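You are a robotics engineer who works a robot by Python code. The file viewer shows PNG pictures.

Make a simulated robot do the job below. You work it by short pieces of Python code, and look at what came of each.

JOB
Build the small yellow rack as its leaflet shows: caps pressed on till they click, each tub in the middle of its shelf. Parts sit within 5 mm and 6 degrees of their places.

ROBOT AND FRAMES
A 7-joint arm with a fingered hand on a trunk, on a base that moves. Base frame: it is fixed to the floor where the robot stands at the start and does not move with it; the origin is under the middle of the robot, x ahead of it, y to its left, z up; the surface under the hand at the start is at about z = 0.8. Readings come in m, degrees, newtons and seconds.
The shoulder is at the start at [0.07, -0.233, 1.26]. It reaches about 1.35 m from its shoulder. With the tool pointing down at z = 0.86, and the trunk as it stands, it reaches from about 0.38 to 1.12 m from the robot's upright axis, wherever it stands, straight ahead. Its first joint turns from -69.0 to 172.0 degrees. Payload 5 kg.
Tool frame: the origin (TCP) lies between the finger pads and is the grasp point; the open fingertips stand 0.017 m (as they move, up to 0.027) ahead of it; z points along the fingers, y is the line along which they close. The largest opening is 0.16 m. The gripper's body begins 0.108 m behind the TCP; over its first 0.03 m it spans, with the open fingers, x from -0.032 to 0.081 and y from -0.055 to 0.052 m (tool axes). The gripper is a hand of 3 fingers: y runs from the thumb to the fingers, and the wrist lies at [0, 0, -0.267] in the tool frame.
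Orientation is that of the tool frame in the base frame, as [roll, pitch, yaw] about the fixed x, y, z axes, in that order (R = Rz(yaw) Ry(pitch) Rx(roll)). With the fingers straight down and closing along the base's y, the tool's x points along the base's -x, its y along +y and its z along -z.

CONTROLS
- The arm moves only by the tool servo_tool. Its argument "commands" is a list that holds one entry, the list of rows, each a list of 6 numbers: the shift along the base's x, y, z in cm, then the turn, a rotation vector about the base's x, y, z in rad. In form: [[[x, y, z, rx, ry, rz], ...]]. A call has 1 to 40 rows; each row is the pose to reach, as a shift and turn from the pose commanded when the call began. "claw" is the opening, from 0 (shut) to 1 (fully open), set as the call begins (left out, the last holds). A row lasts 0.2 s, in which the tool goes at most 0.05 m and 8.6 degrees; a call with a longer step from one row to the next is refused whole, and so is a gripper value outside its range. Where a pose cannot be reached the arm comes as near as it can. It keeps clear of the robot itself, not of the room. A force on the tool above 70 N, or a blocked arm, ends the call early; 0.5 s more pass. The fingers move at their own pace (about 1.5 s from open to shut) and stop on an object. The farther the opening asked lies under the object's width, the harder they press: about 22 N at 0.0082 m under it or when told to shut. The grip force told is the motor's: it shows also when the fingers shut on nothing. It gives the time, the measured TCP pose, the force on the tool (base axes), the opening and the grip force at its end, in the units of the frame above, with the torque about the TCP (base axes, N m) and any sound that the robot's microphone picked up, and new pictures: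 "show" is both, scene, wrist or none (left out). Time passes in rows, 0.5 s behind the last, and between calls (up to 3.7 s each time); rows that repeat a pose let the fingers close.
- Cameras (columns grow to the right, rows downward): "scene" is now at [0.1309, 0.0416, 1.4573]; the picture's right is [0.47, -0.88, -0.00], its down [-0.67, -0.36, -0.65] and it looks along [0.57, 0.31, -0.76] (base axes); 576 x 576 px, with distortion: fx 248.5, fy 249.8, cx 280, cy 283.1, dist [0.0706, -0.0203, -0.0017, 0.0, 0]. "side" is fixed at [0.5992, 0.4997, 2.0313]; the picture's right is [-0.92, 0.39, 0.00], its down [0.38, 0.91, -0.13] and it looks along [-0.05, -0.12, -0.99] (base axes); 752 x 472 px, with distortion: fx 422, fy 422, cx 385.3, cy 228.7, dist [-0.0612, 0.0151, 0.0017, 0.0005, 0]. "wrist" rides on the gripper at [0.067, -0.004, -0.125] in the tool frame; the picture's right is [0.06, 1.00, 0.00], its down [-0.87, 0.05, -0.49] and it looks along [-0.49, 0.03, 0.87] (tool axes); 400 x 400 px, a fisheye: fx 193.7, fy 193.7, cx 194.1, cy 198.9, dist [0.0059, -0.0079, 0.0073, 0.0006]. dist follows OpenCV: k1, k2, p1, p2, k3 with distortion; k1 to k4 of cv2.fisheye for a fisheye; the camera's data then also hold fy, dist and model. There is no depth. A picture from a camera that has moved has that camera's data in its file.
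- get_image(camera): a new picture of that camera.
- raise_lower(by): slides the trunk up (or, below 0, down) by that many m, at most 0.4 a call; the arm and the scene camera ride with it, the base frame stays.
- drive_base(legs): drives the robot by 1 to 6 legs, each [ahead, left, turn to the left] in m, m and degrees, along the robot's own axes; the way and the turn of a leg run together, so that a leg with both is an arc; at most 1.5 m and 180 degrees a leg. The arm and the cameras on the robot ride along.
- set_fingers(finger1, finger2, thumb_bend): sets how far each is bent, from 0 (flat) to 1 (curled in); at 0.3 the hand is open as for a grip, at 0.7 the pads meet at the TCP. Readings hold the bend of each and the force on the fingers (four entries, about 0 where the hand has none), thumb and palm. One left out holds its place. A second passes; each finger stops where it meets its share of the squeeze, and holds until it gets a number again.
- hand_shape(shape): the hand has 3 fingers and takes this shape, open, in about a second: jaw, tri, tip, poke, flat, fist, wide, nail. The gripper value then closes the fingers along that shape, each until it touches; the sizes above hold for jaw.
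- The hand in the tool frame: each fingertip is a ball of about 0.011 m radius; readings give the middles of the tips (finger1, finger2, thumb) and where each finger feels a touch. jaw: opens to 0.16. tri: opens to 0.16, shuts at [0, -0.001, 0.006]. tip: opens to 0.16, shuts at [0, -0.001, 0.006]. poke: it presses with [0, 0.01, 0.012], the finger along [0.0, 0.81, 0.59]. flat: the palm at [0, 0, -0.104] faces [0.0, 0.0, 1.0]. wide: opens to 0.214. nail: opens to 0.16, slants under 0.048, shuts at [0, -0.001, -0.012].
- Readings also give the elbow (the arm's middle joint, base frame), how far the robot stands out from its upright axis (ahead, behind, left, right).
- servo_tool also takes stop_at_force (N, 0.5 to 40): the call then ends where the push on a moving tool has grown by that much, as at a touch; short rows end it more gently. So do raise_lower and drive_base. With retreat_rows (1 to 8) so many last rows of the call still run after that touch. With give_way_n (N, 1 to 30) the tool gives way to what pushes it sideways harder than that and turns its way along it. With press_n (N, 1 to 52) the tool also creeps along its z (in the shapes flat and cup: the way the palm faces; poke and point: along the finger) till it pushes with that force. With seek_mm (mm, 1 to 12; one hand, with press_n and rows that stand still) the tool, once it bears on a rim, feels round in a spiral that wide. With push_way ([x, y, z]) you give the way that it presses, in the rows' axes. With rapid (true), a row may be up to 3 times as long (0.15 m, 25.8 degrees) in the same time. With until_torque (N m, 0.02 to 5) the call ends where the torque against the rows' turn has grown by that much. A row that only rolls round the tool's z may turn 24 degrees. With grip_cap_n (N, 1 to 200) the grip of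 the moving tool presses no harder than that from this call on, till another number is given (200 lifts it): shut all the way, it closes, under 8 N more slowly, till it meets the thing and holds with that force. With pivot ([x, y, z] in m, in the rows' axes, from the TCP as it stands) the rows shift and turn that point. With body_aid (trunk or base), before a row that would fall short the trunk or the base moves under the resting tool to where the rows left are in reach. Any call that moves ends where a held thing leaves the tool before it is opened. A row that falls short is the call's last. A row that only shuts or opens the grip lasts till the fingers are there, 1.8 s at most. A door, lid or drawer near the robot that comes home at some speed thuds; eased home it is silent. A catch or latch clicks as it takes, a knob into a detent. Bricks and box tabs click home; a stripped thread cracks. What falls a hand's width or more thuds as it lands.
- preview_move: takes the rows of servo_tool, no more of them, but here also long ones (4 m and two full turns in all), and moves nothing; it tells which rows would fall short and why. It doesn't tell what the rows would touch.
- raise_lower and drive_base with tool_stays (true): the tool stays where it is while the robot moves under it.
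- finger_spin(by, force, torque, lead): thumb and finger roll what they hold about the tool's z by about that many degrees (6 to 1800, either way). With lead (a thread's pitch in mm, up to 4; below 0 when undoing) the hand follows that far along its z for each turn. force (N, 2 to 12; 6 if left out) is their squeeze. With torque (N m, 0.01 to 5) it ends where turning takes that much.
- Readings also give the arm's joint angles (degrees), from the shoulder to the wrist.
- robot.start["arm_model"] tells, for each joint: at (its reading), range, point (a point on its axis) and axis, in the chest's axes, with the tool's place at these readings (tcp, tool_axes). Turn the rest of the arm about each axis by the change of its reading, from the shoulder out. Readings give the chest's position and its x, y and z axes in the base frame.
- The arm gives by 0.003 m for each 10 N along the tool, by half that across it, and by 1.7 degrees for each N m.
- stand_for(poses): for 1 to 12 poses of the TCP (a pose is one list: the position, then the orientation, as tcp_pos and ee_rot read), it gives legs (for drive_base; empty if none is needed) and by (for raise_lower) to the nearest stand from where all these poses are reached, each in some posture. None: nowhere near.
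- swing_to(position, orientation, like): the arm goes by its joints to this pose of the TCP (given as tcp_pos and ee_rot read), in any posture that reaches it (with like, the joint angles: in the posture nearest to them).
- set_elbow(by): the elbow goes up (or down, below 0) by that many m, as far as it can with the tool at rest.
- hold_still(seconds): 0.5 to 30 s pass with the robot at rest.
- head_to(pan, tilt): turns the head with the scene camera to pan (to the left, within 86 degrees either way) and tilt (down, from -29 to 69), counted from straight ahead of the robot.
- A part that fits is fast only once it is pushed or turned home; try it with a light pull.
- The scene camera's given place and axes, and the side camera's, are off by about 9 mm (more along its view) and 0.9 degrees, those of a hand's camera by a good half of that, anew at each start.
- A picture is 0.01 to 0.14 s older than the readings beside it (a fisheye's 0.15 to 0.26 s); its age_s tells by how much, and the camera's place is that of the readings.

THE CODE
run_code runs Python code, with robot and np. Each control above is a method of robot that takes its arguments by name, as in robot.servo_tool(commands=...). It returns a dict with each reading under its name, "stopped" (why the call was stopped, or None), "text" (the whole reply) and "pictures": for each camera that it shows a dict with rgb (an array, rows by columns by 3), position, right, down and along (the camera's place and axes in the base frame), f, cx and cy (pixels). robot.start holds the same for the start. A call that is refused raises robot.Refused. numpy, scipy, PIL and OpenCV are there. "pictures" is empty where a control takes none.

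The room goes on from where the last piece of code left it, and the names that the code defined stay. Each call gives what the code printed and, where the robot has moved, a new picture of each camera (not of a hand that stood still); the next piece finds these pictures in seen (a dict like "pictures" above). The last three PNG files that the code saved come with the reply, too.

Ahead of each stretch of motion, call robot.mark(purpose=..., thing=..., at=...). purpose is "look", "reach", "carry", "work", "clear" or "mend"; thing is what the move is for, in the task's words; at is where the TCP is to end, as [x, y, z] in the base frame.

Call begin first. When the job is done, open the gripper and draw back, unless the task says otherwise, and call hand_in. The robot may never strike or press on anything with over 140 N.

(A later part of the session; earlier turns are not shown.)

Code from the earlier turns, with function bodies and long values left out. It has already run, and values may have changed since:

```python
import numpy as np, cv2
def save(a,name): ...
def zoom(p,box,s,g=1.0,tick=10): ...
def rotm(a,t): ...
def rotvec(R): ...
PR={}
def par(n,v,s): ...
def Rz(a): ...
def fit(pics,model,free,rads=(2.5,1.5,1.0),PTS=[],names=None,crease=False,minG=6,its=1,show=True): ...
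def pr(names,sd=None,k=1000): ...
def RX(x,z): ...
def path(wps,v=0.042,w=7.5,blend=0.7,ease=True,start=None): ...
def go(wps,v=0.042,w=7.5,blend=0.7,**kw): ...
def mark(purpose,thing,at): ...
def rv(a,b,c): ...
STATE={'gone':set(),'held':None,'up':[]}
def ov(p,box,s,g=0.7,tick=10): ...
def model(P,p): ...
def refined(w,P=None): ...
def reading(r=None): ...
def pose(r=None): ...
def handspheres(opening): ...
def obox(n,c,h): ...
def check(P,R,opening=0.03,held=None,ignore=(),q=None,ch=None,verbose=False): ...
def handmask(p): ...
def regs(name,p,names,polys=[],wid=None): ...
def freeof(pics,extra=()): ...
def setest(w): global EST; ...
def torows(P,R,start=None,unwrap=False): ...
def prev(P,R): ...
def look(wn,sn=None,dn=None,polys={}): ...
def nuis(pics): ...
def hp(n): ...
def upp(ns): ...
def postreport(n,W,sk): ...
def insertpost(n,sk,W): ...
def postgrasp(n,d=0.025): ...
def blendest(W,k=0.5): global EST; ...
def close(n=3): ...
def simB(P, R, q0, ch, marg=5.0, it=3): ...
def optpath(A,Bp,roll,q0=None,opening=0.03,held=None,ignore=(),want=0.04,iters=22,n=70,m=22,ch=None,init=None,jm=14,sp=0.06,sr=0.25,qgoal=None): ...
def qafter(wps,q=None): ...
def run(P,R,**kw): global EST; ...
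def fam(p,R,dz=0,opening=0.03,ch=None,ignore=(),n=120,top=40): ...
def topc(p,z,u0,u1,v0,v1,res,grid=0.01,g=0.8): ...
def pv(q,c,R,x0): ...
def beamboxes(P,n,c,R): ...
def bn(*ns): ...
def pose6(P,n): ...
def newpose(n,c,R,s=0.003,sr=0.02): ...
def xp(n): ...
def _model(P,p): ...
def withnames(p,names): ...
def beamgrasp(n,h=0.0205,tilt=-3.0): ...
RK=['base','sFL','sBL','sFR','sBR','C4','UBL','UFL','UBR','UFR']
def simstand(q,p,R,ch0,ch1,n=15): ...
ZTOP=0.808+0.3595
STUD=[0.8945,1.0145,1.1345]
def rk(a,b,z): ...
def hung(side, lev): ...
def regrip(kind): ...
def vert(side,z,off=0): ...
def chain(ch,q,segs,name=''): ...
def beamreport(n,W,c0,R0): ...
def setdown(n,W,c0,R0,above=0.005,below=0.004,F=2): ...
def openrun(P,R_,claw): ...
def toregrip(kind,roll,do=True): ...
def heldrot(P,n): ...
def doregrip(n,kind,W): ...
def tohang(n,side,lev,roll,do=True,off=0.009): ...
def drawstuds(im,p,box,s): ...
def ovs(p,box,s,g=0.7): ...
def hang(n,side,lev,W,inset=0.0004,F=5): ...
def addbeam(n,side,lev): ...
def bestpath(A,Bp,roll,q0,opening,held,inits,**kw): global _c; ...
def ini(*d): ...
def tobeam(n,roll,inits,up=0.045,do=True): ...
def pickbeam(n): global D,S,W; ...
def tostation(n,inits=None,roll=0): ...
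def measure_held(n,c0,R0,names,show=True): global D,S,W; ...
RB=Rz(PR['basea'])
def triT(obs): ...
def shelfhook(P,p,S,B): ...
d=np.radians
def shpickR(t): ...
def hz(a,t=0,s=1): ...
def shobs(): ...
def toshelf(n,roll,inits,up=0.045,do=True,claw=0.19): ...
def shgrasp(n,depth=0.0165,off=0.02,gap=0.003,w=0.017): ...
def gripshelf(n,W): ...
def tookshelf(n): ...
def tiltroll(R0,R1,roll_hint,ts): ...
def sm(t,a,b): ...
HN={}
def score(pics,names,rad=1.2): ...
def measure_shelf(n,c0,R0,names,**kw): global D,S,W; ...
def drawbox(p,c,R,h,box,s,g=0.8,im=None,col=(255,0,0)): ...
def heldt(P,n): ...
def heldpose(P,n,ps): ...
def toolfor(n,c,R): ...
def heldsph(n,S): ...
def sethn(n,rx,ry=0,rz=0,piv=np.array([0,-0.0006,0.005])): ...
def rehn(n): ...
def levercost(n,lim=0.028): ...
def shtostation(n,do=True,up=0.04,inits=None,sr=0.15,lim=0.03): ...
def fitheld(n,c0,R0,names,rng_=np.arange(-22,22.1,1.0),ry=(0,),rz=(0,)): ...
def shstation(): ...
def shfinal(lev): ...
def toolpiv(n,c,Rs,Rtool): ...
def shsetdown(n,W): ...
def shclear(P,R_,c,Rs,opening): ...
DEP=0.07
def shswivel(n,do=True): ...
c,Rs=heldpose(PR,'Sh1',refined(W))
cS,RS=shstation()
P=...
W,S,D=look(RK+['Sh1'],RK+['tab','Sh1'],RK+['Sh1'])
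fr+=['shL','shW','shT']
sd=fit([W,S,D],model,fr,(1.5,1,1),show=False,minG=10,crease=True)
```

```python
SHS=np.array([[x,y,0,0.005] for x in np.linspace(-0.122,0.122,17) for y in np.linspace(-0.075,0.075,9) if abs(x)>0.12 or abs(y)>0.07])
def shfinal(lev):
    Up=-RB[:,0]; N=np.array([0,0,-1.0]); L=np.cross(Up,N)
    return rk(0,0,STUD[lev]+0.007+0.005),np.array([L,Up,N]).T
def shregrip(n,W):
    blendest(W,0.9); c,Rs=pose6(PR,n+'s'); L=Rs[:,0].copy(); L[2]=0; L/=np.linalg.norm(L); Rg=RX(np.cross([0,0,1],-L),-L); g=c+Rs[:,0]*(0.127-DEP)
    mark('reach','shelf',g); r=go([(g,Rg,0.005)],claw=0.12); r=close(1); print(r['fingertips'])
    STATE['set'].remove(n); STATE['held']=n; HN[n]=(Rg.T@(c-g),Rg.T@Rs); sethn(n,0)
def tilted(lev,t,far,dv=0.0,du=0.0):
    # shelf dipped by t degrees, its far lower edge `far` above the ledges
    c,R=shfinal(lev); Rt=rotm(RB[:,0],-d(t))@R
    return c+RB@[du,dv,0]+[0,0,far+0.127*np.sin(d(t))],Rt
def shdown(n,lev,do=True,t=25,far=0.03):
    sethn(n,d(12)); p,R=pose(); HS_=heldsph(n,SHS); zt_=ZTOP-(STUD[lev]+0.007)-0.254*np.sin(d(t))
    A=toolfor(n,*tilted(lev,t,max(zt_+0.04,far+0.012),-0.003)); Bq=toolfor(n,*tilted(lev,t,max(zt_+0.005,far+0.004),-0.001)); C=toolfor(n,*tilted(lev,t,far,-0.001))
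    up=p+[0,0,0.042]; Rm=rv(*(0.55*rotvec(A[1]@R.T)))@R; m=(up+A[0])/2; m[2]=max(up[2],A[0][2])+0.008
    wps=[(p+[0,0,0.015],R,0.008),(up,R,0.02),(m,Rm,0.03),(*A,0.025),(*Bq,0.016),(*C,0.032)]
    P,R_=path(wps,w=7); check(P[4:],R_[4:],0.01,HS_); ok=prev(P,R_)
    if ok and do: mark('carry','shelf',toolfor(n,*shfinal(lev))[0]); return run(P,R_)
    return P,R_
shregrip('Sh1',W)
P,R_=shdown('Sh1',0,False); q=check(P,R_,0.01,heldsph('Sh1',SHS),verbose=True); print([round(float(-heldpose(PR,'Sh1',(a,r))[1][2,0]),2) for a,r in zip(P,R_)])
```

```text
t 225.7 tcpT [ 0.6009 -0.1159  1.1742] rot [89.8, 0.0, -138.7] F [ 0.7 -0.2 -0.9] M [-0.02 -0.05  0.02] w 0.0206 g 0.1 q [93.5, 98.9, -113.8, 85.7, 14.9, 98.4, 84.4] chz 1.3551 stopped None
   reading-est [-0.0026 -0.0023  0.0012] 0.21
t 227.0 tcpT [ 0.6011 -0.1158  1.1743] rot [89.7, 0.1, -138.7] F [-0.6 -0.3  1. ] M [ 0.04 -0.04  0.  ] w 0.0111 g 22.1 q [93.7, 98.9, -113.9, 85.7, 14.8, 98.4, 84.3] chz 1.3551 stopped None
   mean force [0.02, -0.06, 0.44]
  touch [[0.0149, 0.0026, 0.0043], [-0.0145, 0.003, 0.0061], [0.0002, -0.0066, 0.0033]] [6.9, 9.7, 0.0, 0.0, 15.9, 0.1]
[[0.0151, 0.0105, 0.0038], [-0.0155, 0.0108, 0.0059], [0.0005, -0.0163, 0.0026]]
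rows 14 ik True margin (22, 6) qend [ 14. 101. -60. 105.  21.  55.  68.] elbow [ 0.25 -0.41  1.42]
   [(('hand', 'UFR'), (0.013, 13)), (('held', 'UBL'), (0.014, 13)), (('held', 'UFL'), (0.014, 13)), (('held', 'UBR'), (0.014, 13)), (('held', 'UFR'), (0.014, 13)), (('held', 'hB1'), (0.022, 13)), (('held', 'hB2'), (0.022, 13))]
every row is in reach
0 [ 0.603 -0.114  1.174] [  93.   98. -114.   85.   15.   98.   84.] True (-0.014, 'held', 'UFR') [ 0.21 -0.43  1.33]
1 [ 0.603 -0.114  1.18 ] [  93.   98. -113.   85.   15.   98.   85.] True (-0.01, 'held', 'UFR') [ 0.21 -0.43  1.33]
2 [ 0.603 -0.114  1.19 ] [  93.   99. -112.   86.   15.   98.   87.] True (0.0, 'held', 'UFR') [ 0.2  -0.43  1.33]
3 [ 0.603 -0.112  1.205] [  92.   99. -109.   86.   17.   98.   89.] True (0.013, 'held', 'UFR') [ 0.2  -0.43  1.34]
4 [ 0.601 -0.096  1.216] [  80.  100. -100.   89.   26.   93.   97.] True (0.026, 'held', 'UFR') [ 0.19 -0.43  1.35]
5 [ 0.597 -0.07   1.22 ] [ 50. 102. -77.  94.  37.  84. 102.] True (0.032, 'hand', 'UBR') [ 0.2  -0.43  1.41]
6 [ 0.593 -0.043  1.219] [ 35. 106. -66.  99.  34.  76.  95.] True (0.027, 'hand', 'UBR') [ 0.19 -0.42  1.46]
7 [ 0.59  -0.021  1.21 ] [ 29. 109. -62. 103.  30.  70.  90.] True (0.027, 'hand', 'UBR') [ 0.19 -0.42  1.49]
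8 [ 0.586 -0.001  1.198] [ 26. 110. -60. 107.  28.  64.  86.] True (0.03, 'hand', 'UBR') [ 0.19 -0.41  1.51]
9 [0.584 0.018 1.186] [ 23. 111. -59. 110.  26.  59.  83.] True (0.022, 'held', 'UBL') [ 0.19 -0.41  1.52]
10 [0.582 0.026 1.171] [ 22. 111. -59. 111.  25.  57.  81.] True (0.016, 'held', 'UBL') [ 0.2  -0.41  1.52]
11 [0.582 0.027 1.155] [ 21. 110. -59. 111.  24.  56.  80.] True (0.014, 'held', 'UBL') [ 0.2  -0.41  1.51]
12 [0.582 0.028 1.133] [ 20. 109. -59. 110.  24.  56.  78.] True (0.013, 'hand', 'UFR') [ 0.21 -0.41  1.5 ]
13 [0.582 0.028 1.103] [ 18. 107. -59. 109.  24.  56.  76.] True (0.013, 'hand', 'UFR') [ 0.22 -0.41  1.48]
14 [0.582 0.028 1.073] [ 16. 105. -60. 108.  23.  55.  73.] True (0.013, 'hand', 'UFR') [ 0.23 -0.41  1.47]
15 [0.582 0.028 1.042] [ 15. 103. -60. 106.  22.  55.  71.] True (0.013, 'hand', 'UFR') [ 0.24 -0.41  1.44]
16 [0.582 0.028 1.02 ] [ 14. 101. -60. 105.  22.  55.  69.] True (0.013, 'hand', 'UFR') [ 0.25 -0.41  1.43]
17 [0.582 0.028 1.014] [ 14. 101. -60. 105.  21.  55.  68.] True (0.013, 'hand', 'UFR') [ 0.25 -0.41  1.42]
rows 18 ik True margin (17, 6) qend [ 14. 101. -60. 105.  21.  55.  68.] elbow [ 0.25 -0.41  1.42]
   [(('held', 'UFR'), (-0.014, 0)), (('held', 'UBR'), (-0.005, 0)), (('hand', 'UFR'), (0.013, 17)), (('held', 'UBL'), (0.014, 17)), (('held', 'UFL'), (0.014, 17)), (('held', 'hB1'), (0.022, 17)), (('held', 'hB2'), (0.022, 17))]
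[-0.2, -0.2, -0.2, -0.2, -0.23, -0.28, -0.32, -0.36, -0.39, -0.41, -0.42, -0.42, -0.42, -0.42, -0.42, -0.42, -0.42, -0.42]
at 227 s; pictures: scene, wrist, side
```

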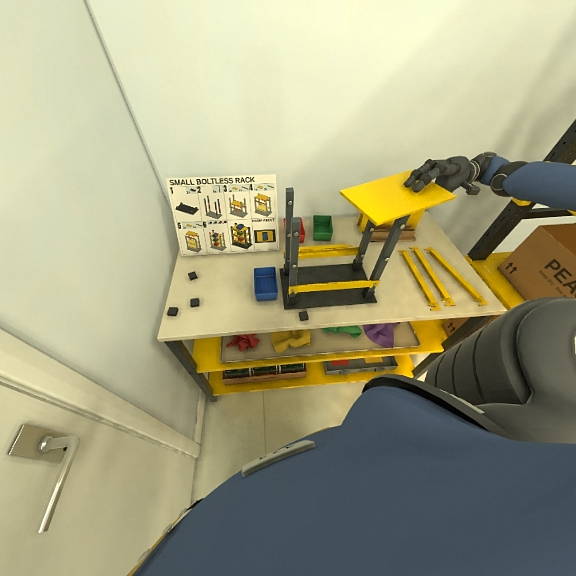

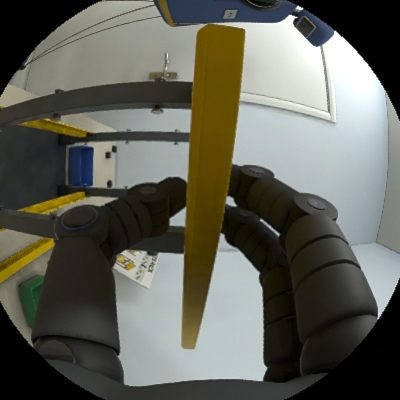

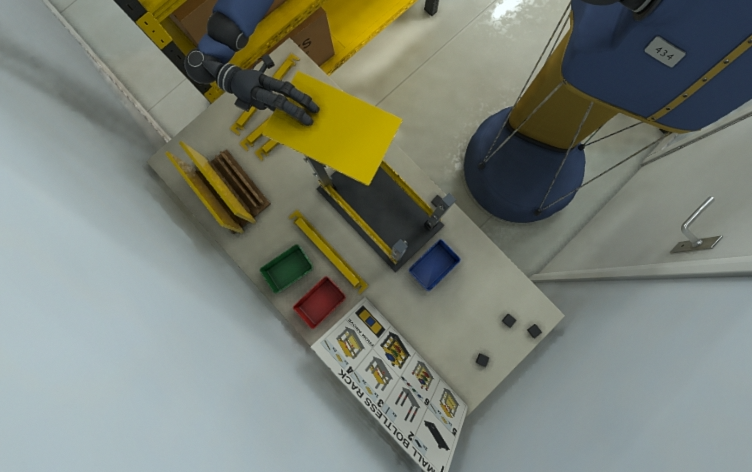

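```python
LEVN=lambda: [k for k in model(PR,{'cam':'x','S':STATE,'pose':pose()}) if k[:2] in [n for n in STATE['set'] if n[0]=='B']]
measure_shelf('Sh1',*shstation(),RK+LEVN(),rng_=np.arange(-2,2.1,1.0)); print(heldt(PR,'Sh1'))
rehn('Sh1'); blendest(W,0.8)
r=shdown('Sh1',0); print(r['touch'],r['finger forces'])
```

```text
[(243, 1.0, 0.0, 0.0), (168, 0.0, 0.0, 0.0), (144, 2.0, 0.0, 0.0), (134, -1.0, 0.0, 0.0), (119, -2.0, 0.0, 0.0)]
W46_0=0.1±0.2  W46_1=1.5±0.2  W46_2=1.6±0.2  W46_3=0.3±0.6  W46_4=-1.8±0.8  W46_5=2.1±0.7  S46_0=-0.1±0.4  S46_1=0.1±0.4  S46_2=0.4±0.3  S46_3=0.2±0.5  S46_4=0.1±0.4  S46_5=-0.2±0.6  Sh1h0=-0.1±0.1  Sh1h1=-0.5±0.0  Sh1h2=-2.5±0.2  Sh1h3=1.8±0.6  Sh1h4=3.2±1.3  Sh1h5=1.1±0.5
tool [ 0.6026 -0.1131  1.1734] rd [ 0.6011 -0.1158  1.1743] est [ 0.6035 -0.1136  1.173 ]
shelf-target mm [ 0.3 -2.5  0.1] rot deg [-0.34  0.06 -0.45]
in hand deg [1.1 0.2 0.1]
[ 0.0001 -0.0016  0.0545]
rows 14 ik True margin (22, 6) qend [ 18. 100. -64. 105.  21.  56.  68.] elbow [ 0.25 -0.41  1.41]
   [(('hand', 'UFR'), (0.011, 13)), (('held', 'UBR'), (0.013, 8)), (('held', 'UBL'), (0.014, 13)), (('held', 'UFL'), (0.014, 13)), (('held', 'UFR'), (0.014, 13)), (('held', 'hB1'), (0.022, 13)), (('held', 'hB2'), (0.022, 13))]
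every row is in reach
t 232.6 tcpT [0.5803 0.0285 1.0125] rot [102.9, 0.0, -158.6] F [-0.3  0.  -2.3] M [-0.18  0.01  0.01] w 0.0099 g 21.6 q [30.4, 99.8, -72.9, 105.3, 15.5, 56.0, 65.6] chz 1.3531 stopped None
[[0.0151, 0.0044, 0.0027], [-0.0152, 0.0026, 0.0044], [-0.0007, -0.0069, 0.0054]] [8.1, 9.3, 0.1, 0.0, 19.6, 0.0]
at 233 s; pictures: scene, wrist, side
```

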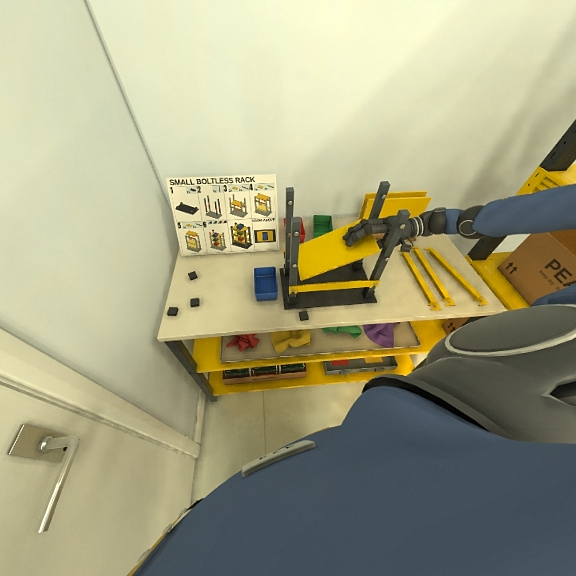

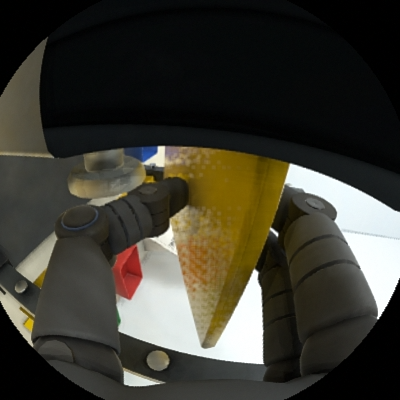

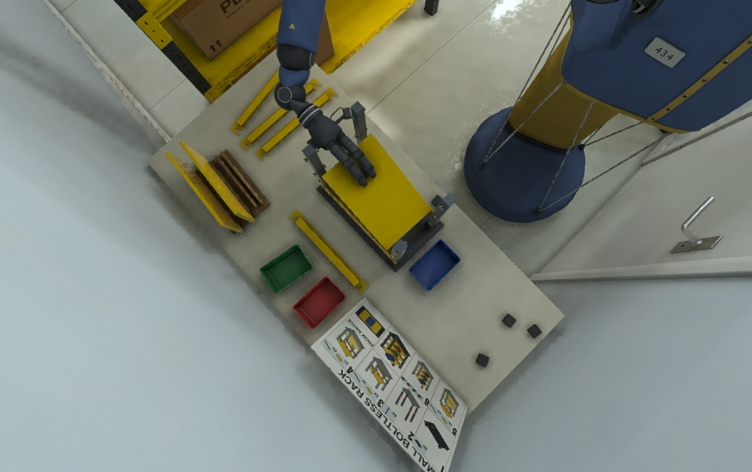

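```python
def shcorners(n,lev,ps):
    c,R=heldpose(PR,n,ps); c0,R0=shfinal(lev)
    for nm,a,b in (('far front',-1,1),('far back',-1,-1),('near front',1,1),('near back',1,-1)):
        X=c+R@[a*PR['shL']/2,b*PR['shW']/2,PR['shT']/2]; print('   ',nm,((RB.T@(X-c0)+[0,0,0.005])*1000).round(1))
measure_shelf('Sh1',*shfinal(0),RK+LEVN(),rng_=np.arange(6,20.1,1.0),ry=(-1.5,0,1.5)); shcorners('Sh1',0,refined(W))
save(ov(W,(0,100,400,400),3,0.9),'a.png'); save(ov(S,(270,180,420,320),7,0.9),'b.png'); save(ov(D,(295,95,460,280),6,0.8),'c.png')
```

```text
[(167, 11.0, -1.5, 0.0), (167, 10.0, 0.0, 0.0), (166, 12.0, -1.5, 0.0), (162, 10.0, -1.5, 0.0), (161, 11.0, 0.0, 0.0)]
W47_0=-0.3±0.5  W47_1=-0.2±0.1  W47_2=0.3±0.2  W47_3=2.3±1.1  W47_4=-0.3±1.2  W47_5=0.9±1.3  S47_0=0.2±0.4  S47_1=-0.0±0.4  S47_2=0.1±0.4  S47_3=0.2±0.5  S47_4=0.1±0.5  S47_5=0.3±0.6  Sh1h0=-0.6±0.3  Sh1h1=-0.6±0.1  Sh1h2=1.3±0.2  Sh1h3=19.5±1.3  Sh1h4=8.0±2.2  Sh1h5=27.2±1.8
tool [0.5825 0.0298 1.0119] rd [0.5803 0.0285 1.0125] est [0.5823 0.0301 1.0127]
shelf-target mm [ 1.1 -0.4 81.5] rot deg [-25.58   1.59  -0.81]
in hand deg [12.1 -0.9  1.5]
    far front [-77.7 113.7  29.3]
    far back [ 81.5 110.6  25.5]
    near front [ -79.6 -115.5  139. ]
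    near back [  79.6 -118.7  135.3]
at 233 s; pictures: a.png, b.png, c.png
```

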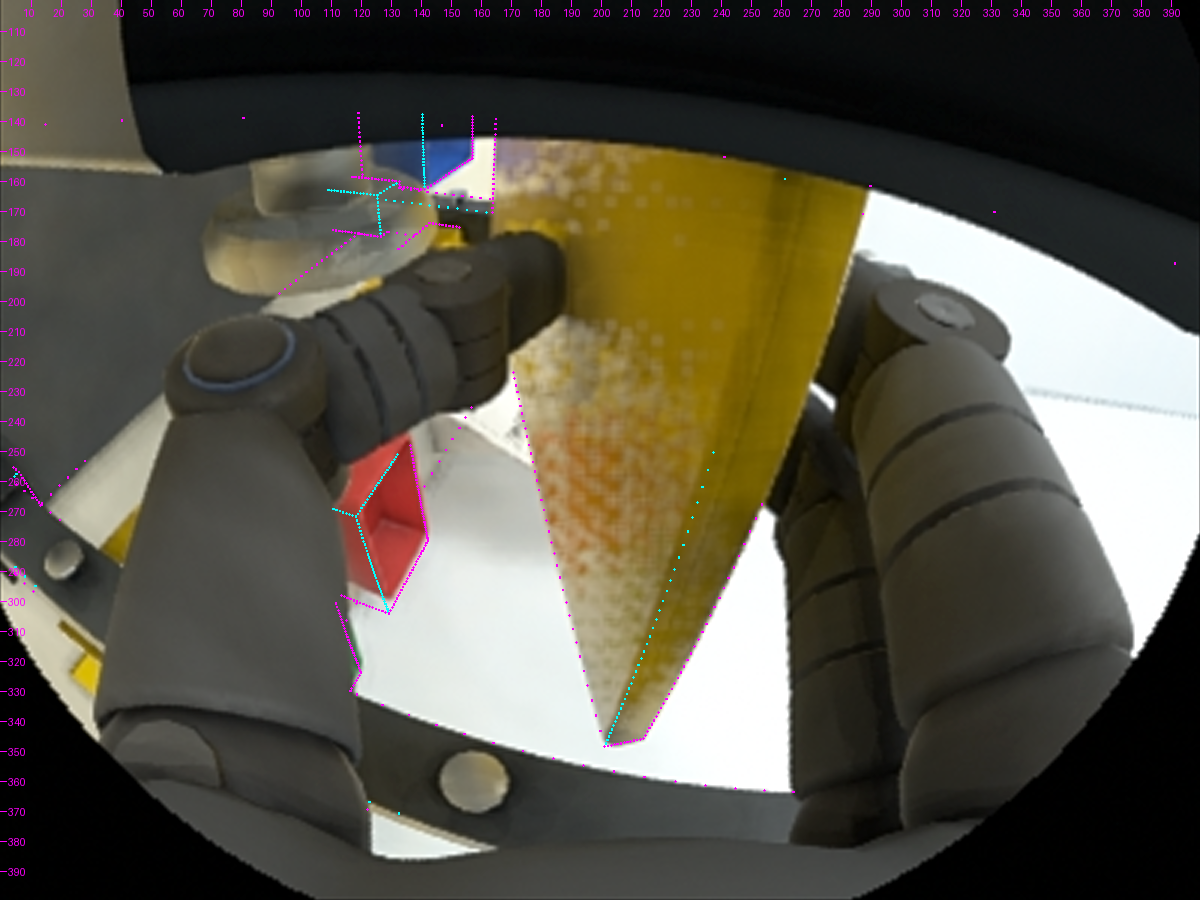

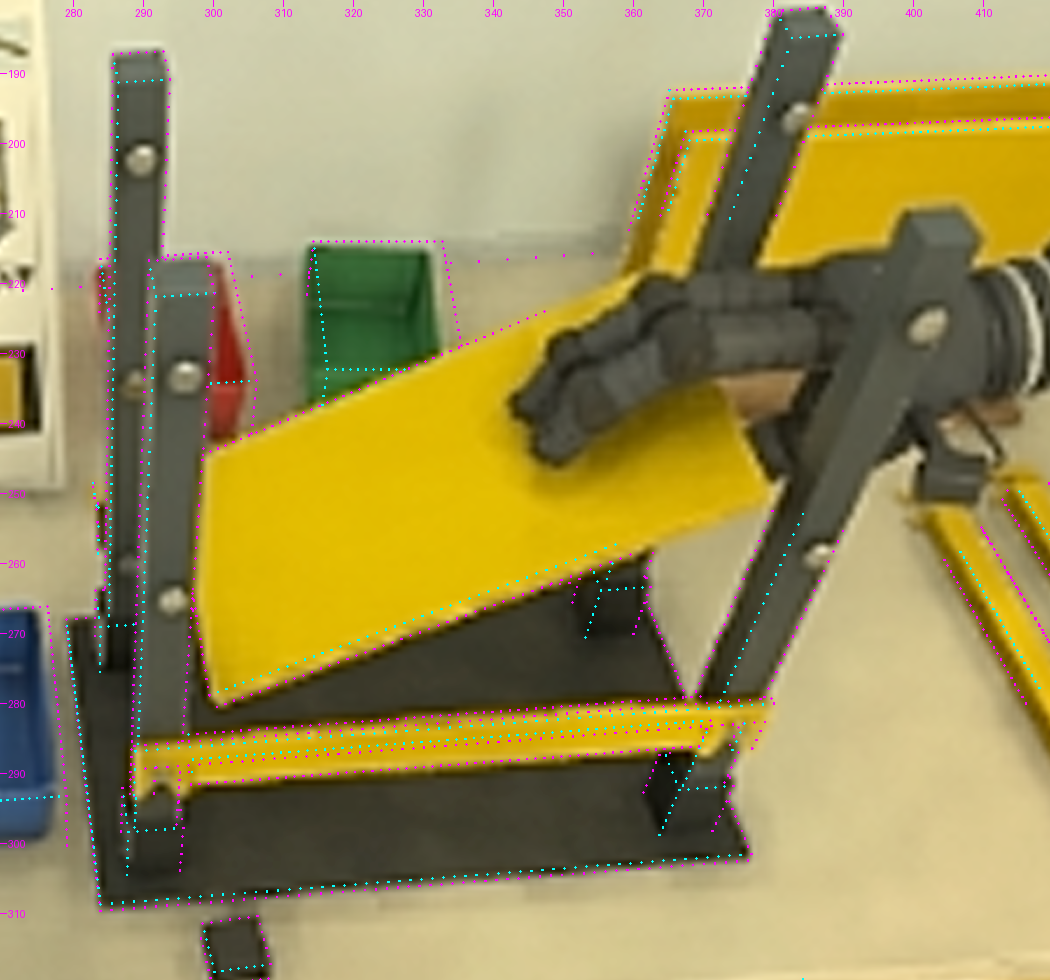

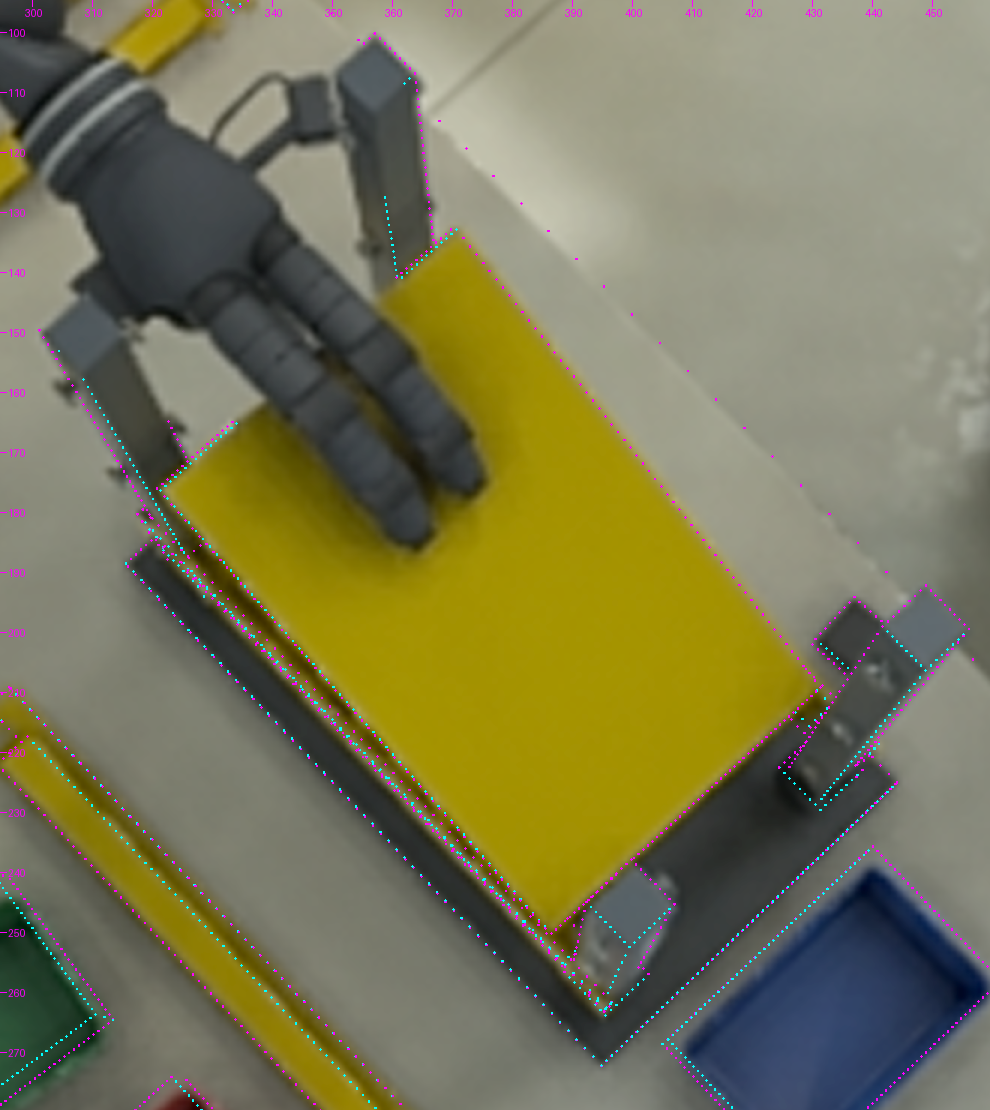

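```python
def shlay(n,lev,W,t=16.5):
    blendest(W,0.8); a=toolfor(n,*tilted(lev,t,0.016)); Rt=a[1]
    b=toolpiv(n,*tilted(lev,t-0.5,0.0),Rt); c=toolpiv(n,*tilted(lev,3.5,0.0),Rt); e=toolpiv(n,*shfinal(lev),Rt)
    P,R_=path([(*a,0.014),(b,Rt,0.007),(c,Rt,0.009)],w=3); check(P,R_,0.01,None); print(P.round(4)[[0,-1]],e.round(4))
    mark('carry','shelf',e); r=run(P,R_); print(r['touch'])
    return e,Rt
e,Rt=shlay('Sh1',0,W)
```

```text
rows 12 ik True margin (39, 4) qend [ 29.  88. -82.  93.  35.  62.  71.] elbow [ 0.28 -0.4   1.3 ]
   [(('hand', 'UFR'), (0.012, 0)), (('hand', 'hB1'), (0.017, 11)), (('hand', 'UBR'), (0.023, 2)), (('hand', 'hB2'), (0.041, 11)), (('hand', 'sBR'), (0.042, 11)), (('hand', 'sFR'), (0.047, 11)), (('hand', 'table'), (0.048, 11))]
[[0.5824 0.0297 1.0097]
 [0.5818 0.0251 0.9188]] [0.5818 0.025  0.9081]
t 235.3 tcpT [0.5811 0.0232 0.9188] rot [93.7, 1.8, -157.9] F [-0.6  0.4 -2.4] M [-0.02  0.01 -0.02] w 0.0093 g 22.4 q [28.4, 88.6, -81.9, 93.6, 36.9, 62.3, 71.6] chz 1.3531 stopped None
[[0.0154, 0.0017, 0.004], [-0.0147, 0.0009, 0.0052], [0.0001, -0.0084, 0.0039]]
at 235 s; pictures: scene, wrist, side
```

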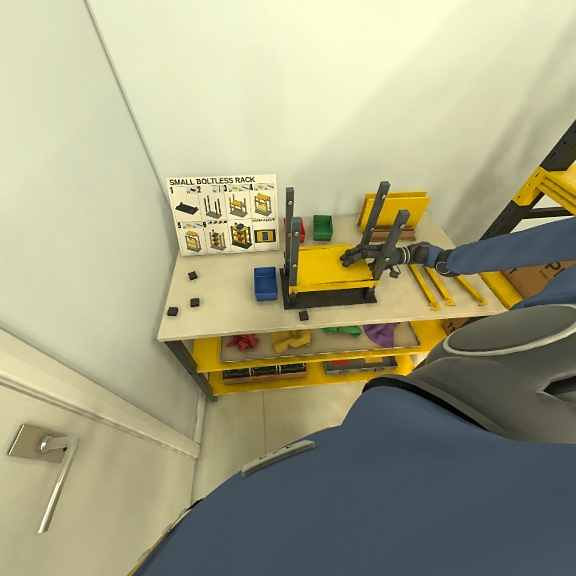

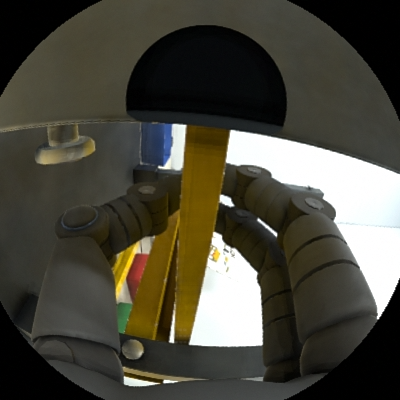

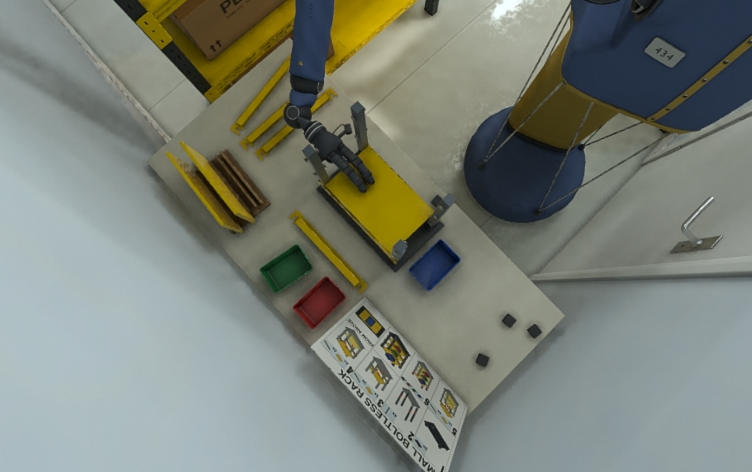

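```python
rehn('Sh1'); measure_shelf('Sh1',*shfinal(0),RK+LEVN(),rng_=np.arange(-18,-7,1.0),rz=(-1.5,0)); shcorners('Sh1',0,refined(W))
save(ov(W,(60,100,300,400),4,0.9),'a.png'); save(ov(S,(270,220,400,320),8,0.9),'b.png'); save(ov(D,(305,125,460,280),7,0.8),'c.png')
```

```text
[(127, -15.0, 0.0, -1.5), (126, -18.0, 0.0, 0.0), (124, -14.0, 0.0, 0.0), (122, -17.0, 0.0, 0.0), (121, -15.0, 0.0, 0.0)]
W48_0=-0.7±0.2  W48_1=-0.3±0.1  W48_2=1.5±0.2  W48_3=0.3±1.0  W48_4=-1.2±1.2  W48_5=-0.2±1.2  S48_0=0.1±0.4  S48_1=-0.1±0.4  S48_2=0.1±0.4  S48_3=0.5±0.5  S48_4=0.3±0.5  S48_5=0.2±0.6  Sh1h0=0.4±0.3  Sh1h1=-0.5±0.4  Sh1h2=-0.3±0.2  Sh1h3=16.7±5.1  Sh1h4=13.4±3.2  Sh1h5=25.4±1.0
tool [0.5818 0.0249 0.9185] rd [0.5811 0.0232 0.9188] est [0.5818 0.0251 0.9188]
shelf-target mm [-0.9 -0.4  8.7] rot deg [-2.19  0.03  0.68]
in hand deg [-14.    0.6   0. ]
    far front [-82.  125.5   4.2]
    far back [ 77.2 127.4   4.1]
    near front [ -79.  -128.5   13.9]
    near back [  80.2 -126.6   13.8]
at 235 s; pictures: a.png, b.png, c.png
```

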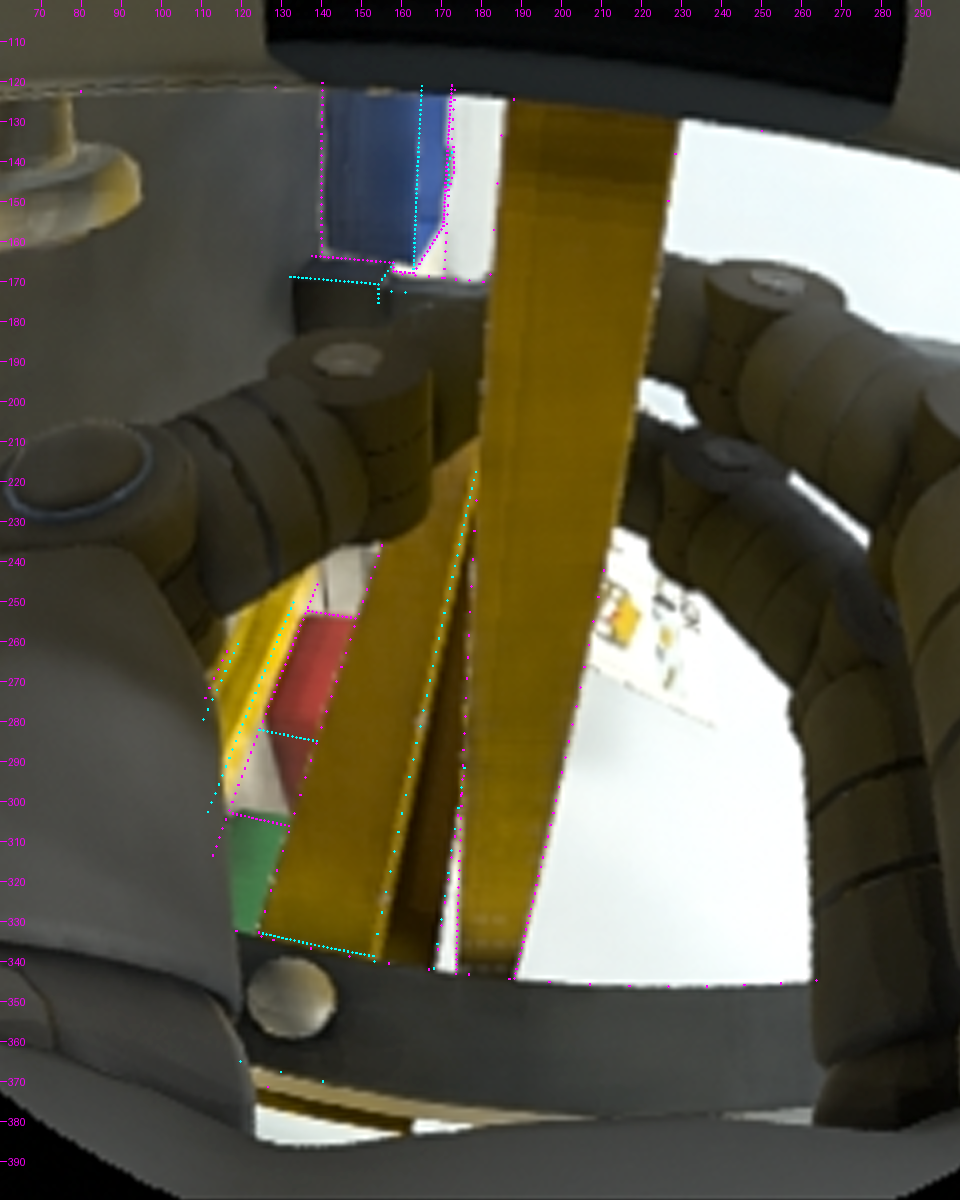

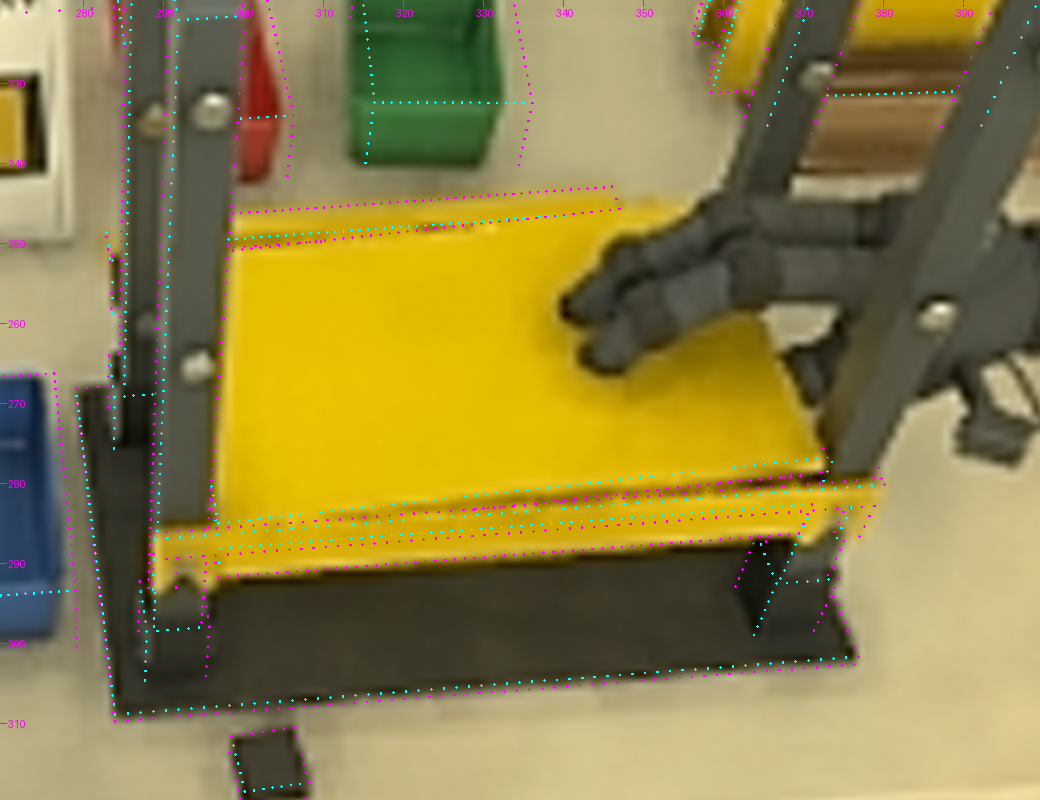

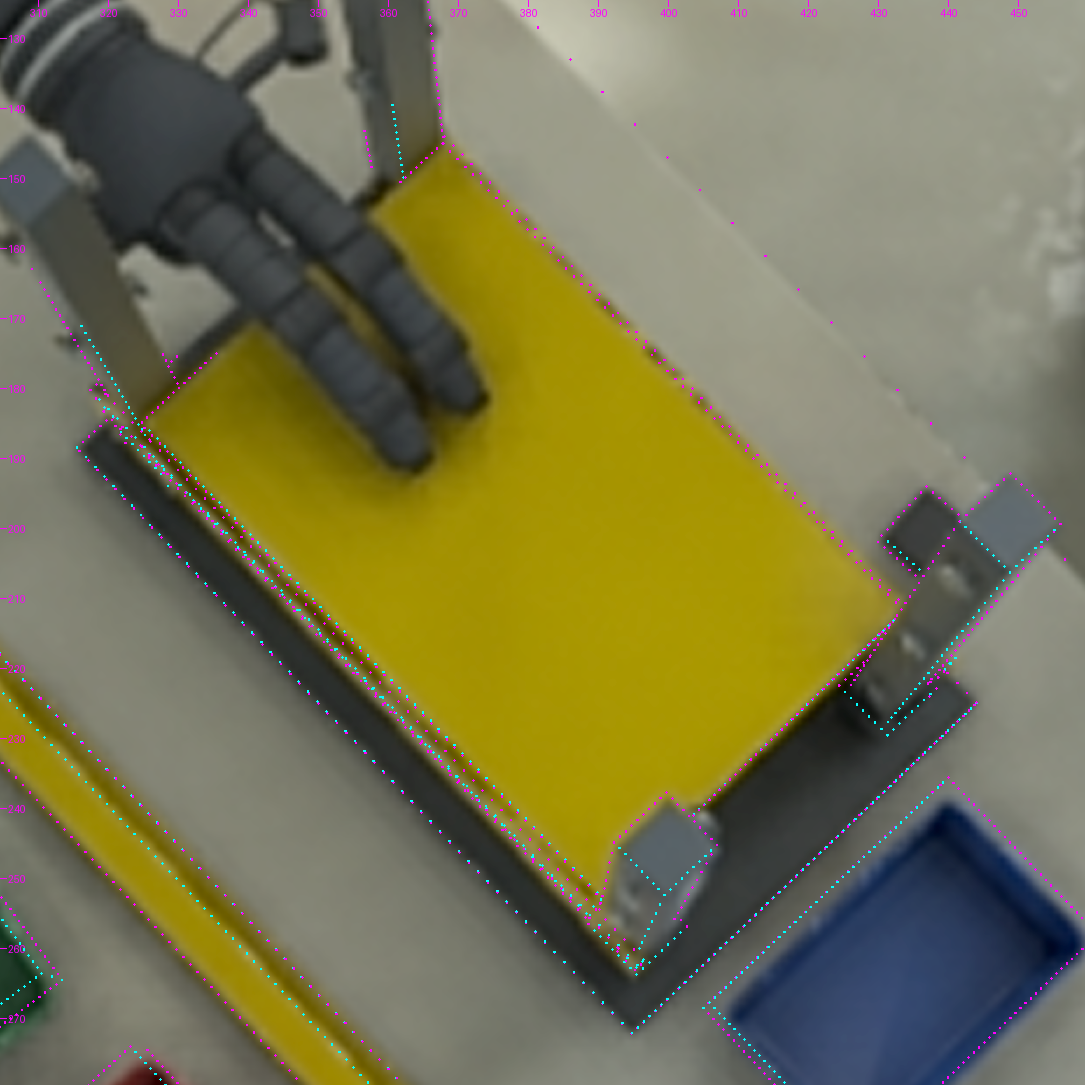

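```python
mark('carry','shelf',e); r=go([(e-[0,0,0.006],Rt)],v=0.003,blend=0,stop_at_force=4); print(((reading()[0]-e)*1000).round(1),r['touch'])
```

```text
t 236.9 tcpT [0.5805 0.0234 0.9119] rot [93.5, 1.6, -158.0] F [-0.6 -0.6  0.1] M [-0.   -0.01 -0.05] w 0.0099 g 21.8 q [27.9, 87.9, -82.0, 92.8, 37.5, 62.4, 71.5] chz 1.3531 stopped stopped in row 5: the force on the tool changed by as much as was asked; the commanded pose now lies on the row's line, as far along as the tool got
[-1.3 -1.6  3.8] [[0.015, 0.0022, 0.0046], [-0.0147, 0.0008, 0.006], [-0.0002, -0.008, 0.004]]
at 237 s; pictures: scene, wrist, side
```

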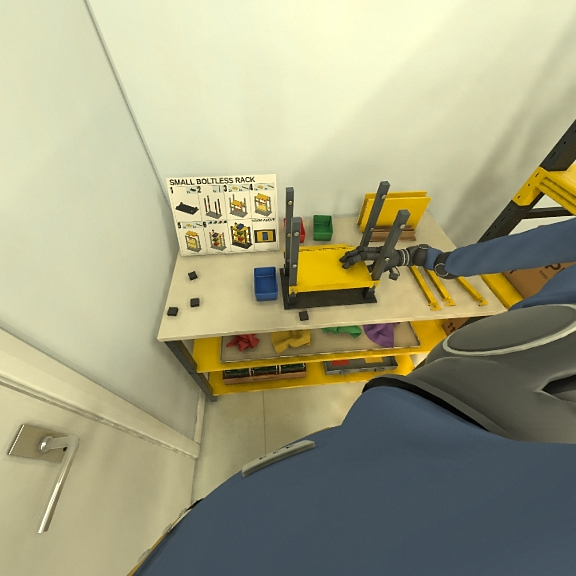

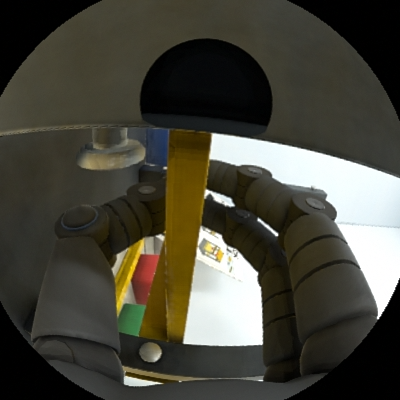

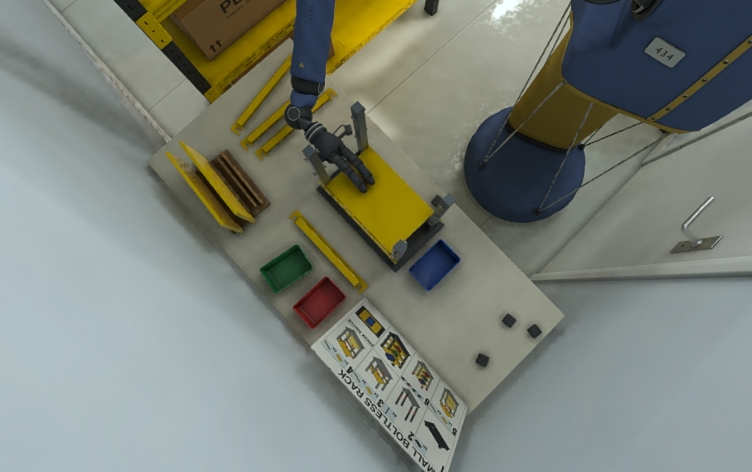

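```python
rehn('Sh1'); measure_shelf('Sh1',*shfinal(0),RK+LEVN(),rng_=np.arange(-5,1,0.5),rz=(0,)); shcorners('Sh1',0,refined(W))
save(np.hstack([ov(W,(110,110,240,380),4,0.6),zoom(W,(110,110,240,380),4,0.6)]),'a.png'); save(np.vstack([ov(S,(270,235,400,305),8,0.9),zoom(S,(270,235,400,305),8,1.3)]),'b.png')
```

```text
[(129, -3.5, 0.0, 0.0), (104, -3.0, 0.0, 0.0), (93, -4.0, 0.0, 0.0), (88, -2.5, 0.0, 0.0), (87, -5.0, 0.0, 0.0)]
W49_0=-1.1±0.2  W49_1=-0.8±0.1  W49_2=0.8±0.2  W49_3=0.9±1.0  W49_4=-0.5±1.2  W49_5=1.0±1.1  S49_0=0.0±0.4  S49_1=-0.1±0.4  S49_2=-0.0±0.4  S49_3=0.5±0.5  S49_4=0.3±0.5  S49_5=0.4±0.6  Sh1h0=2.0±0.4  Sh1h1=0.3±0.4  Sh1h2=0.1±0.3  Sh1h3=0.3±5.5  Sh1h4=-17.5±3.7  Sh1h5=3.5±1.1
tool [0.5811 0.0242 0.9092] rd [0.5805 0.0234 0.9119] est [0.5805 0.0234 0.9119]
shelf-target mm [-2.7 -0.9  3.2] rot deg [ 1.3   0.17 -0.23]
in hand deg [-3.5 -1.   0.2]
    far front [-81.9 126.6   6.6]
    far back [ 77.4 125.9   6.1]
    near front [ -82.9 -127.6    0.8]
    near back [  76.4 -128.2    0.3]
at 237 s; pictures: a.png, b.png
```

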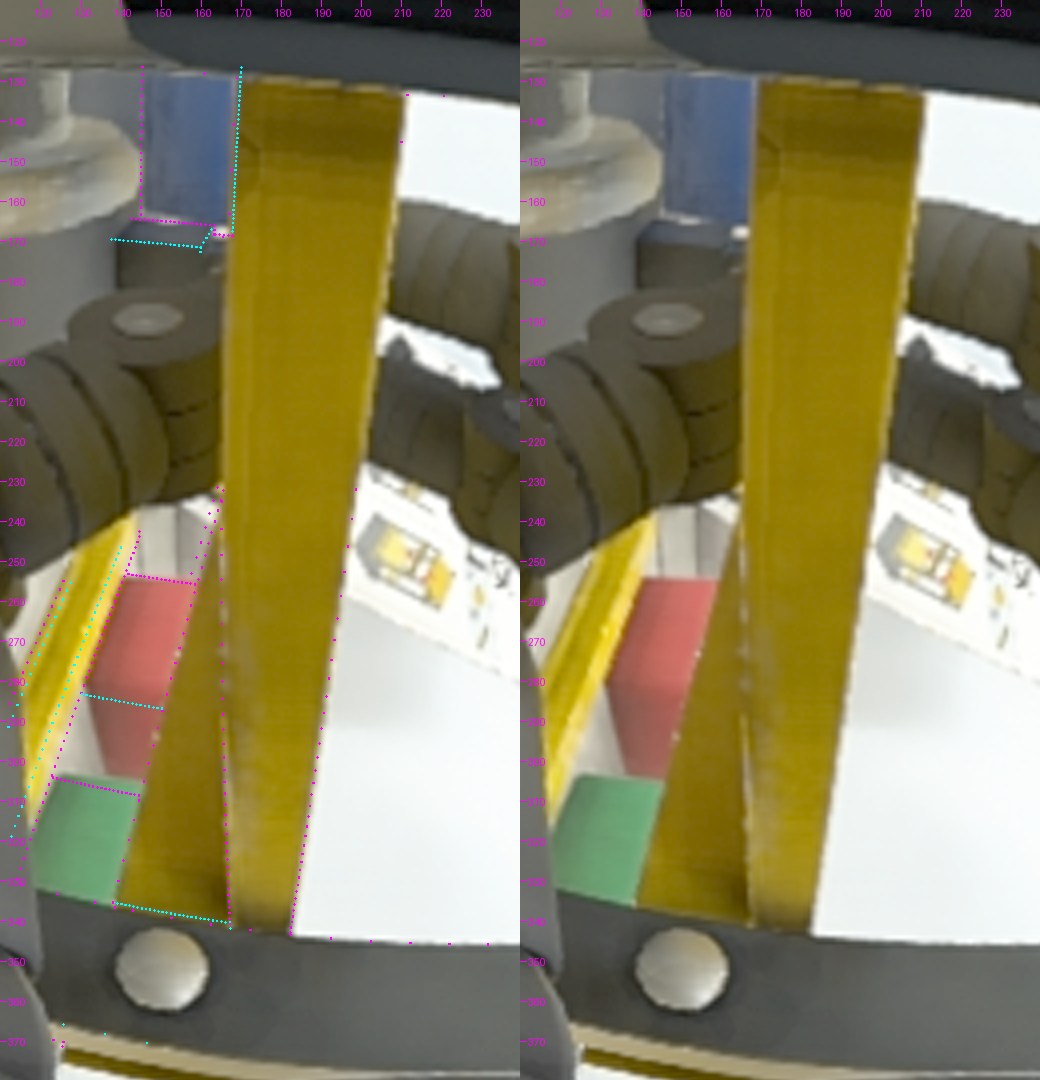

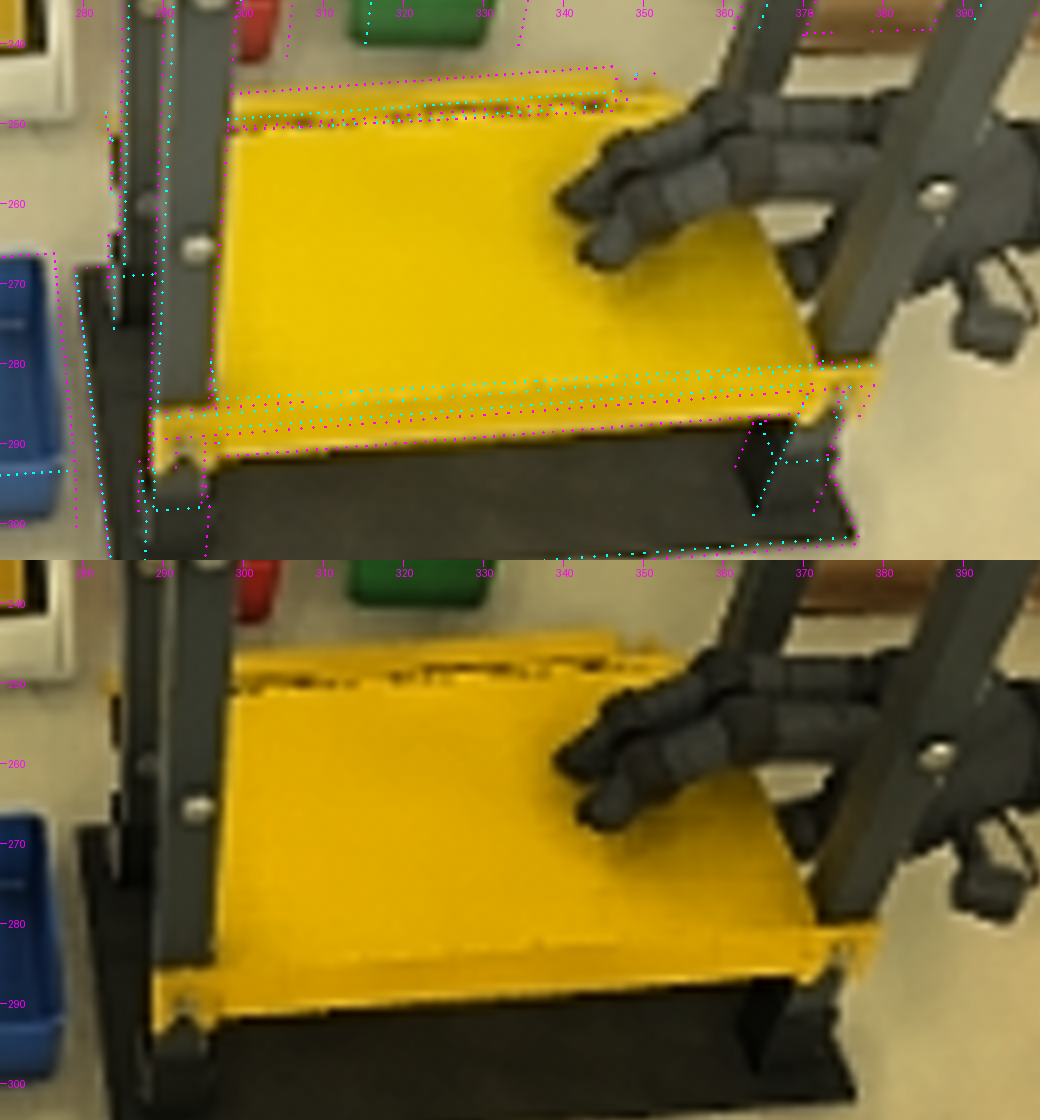

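```python
def shrelease(n,lev,do=True):
    p,R=pose(); out=-RB[:,1]; Rh=R
    P,R_=path([(p+out*0.06-[0,0,0.002],R,0.028),(p+out*0.135+[0,0,0.002],R,0.035)]); c,Rs=shfinal(lev)
    print(shclear(P,R_,c,Rs,0.03).round(3)); check(P,R_,0.03); ok=prev(P,R_)
    if ok and do:
        mark('clear','shelf',P[-1]); r=openrun(P,R_,0.2); STATE['held']=None; STATE['set'].append(n); newpose(n+'s',c,Rs,(0.002,0.002,0.004),(0.03,0.03,0.01)); obox('s'+n,c,(0.081,0.128,0.005)); return r
blendest(W,0.8); r=shrelease('Sh1',0)
```

```text
[0.009 0.009 0.01  0.01  0.027 0.047 0.052]
rows 7 ik True margin (9, 5) qend [ 19.  85. -80.  74.  75.  72. 105.] elbow [ 0.28 -0.39  1.27]
   [(('hand', 'UFR'), (0.02, 0)), (('hand', 'hB1'), (0.021, 0)), (('hand', 'beams'), (0.021, 4)), (('hand', 'UBR'), (0.025, 0)), (('hand', 'table'), (0.034, 2)), (('hand', 'sBR'), (0.039, 1)), (('hand', 'sFR'), (0.043, 1))]
every row is in reach
t 240.4 tcpT [ 0.5826 -0.1114  0.9118] rot [93.5, 1.8, -157.9] F [ 1.1 -0.2 -0.4] M [ 0.05  0.02 -0.02] w 0.0319 g 0.1 q [16.1, 84.8, -77.5, 74.2, 76.0, 71.8, 105.0] chz 1.3531 stopped None
at 240 s; pictures: scene, wrist, side
```

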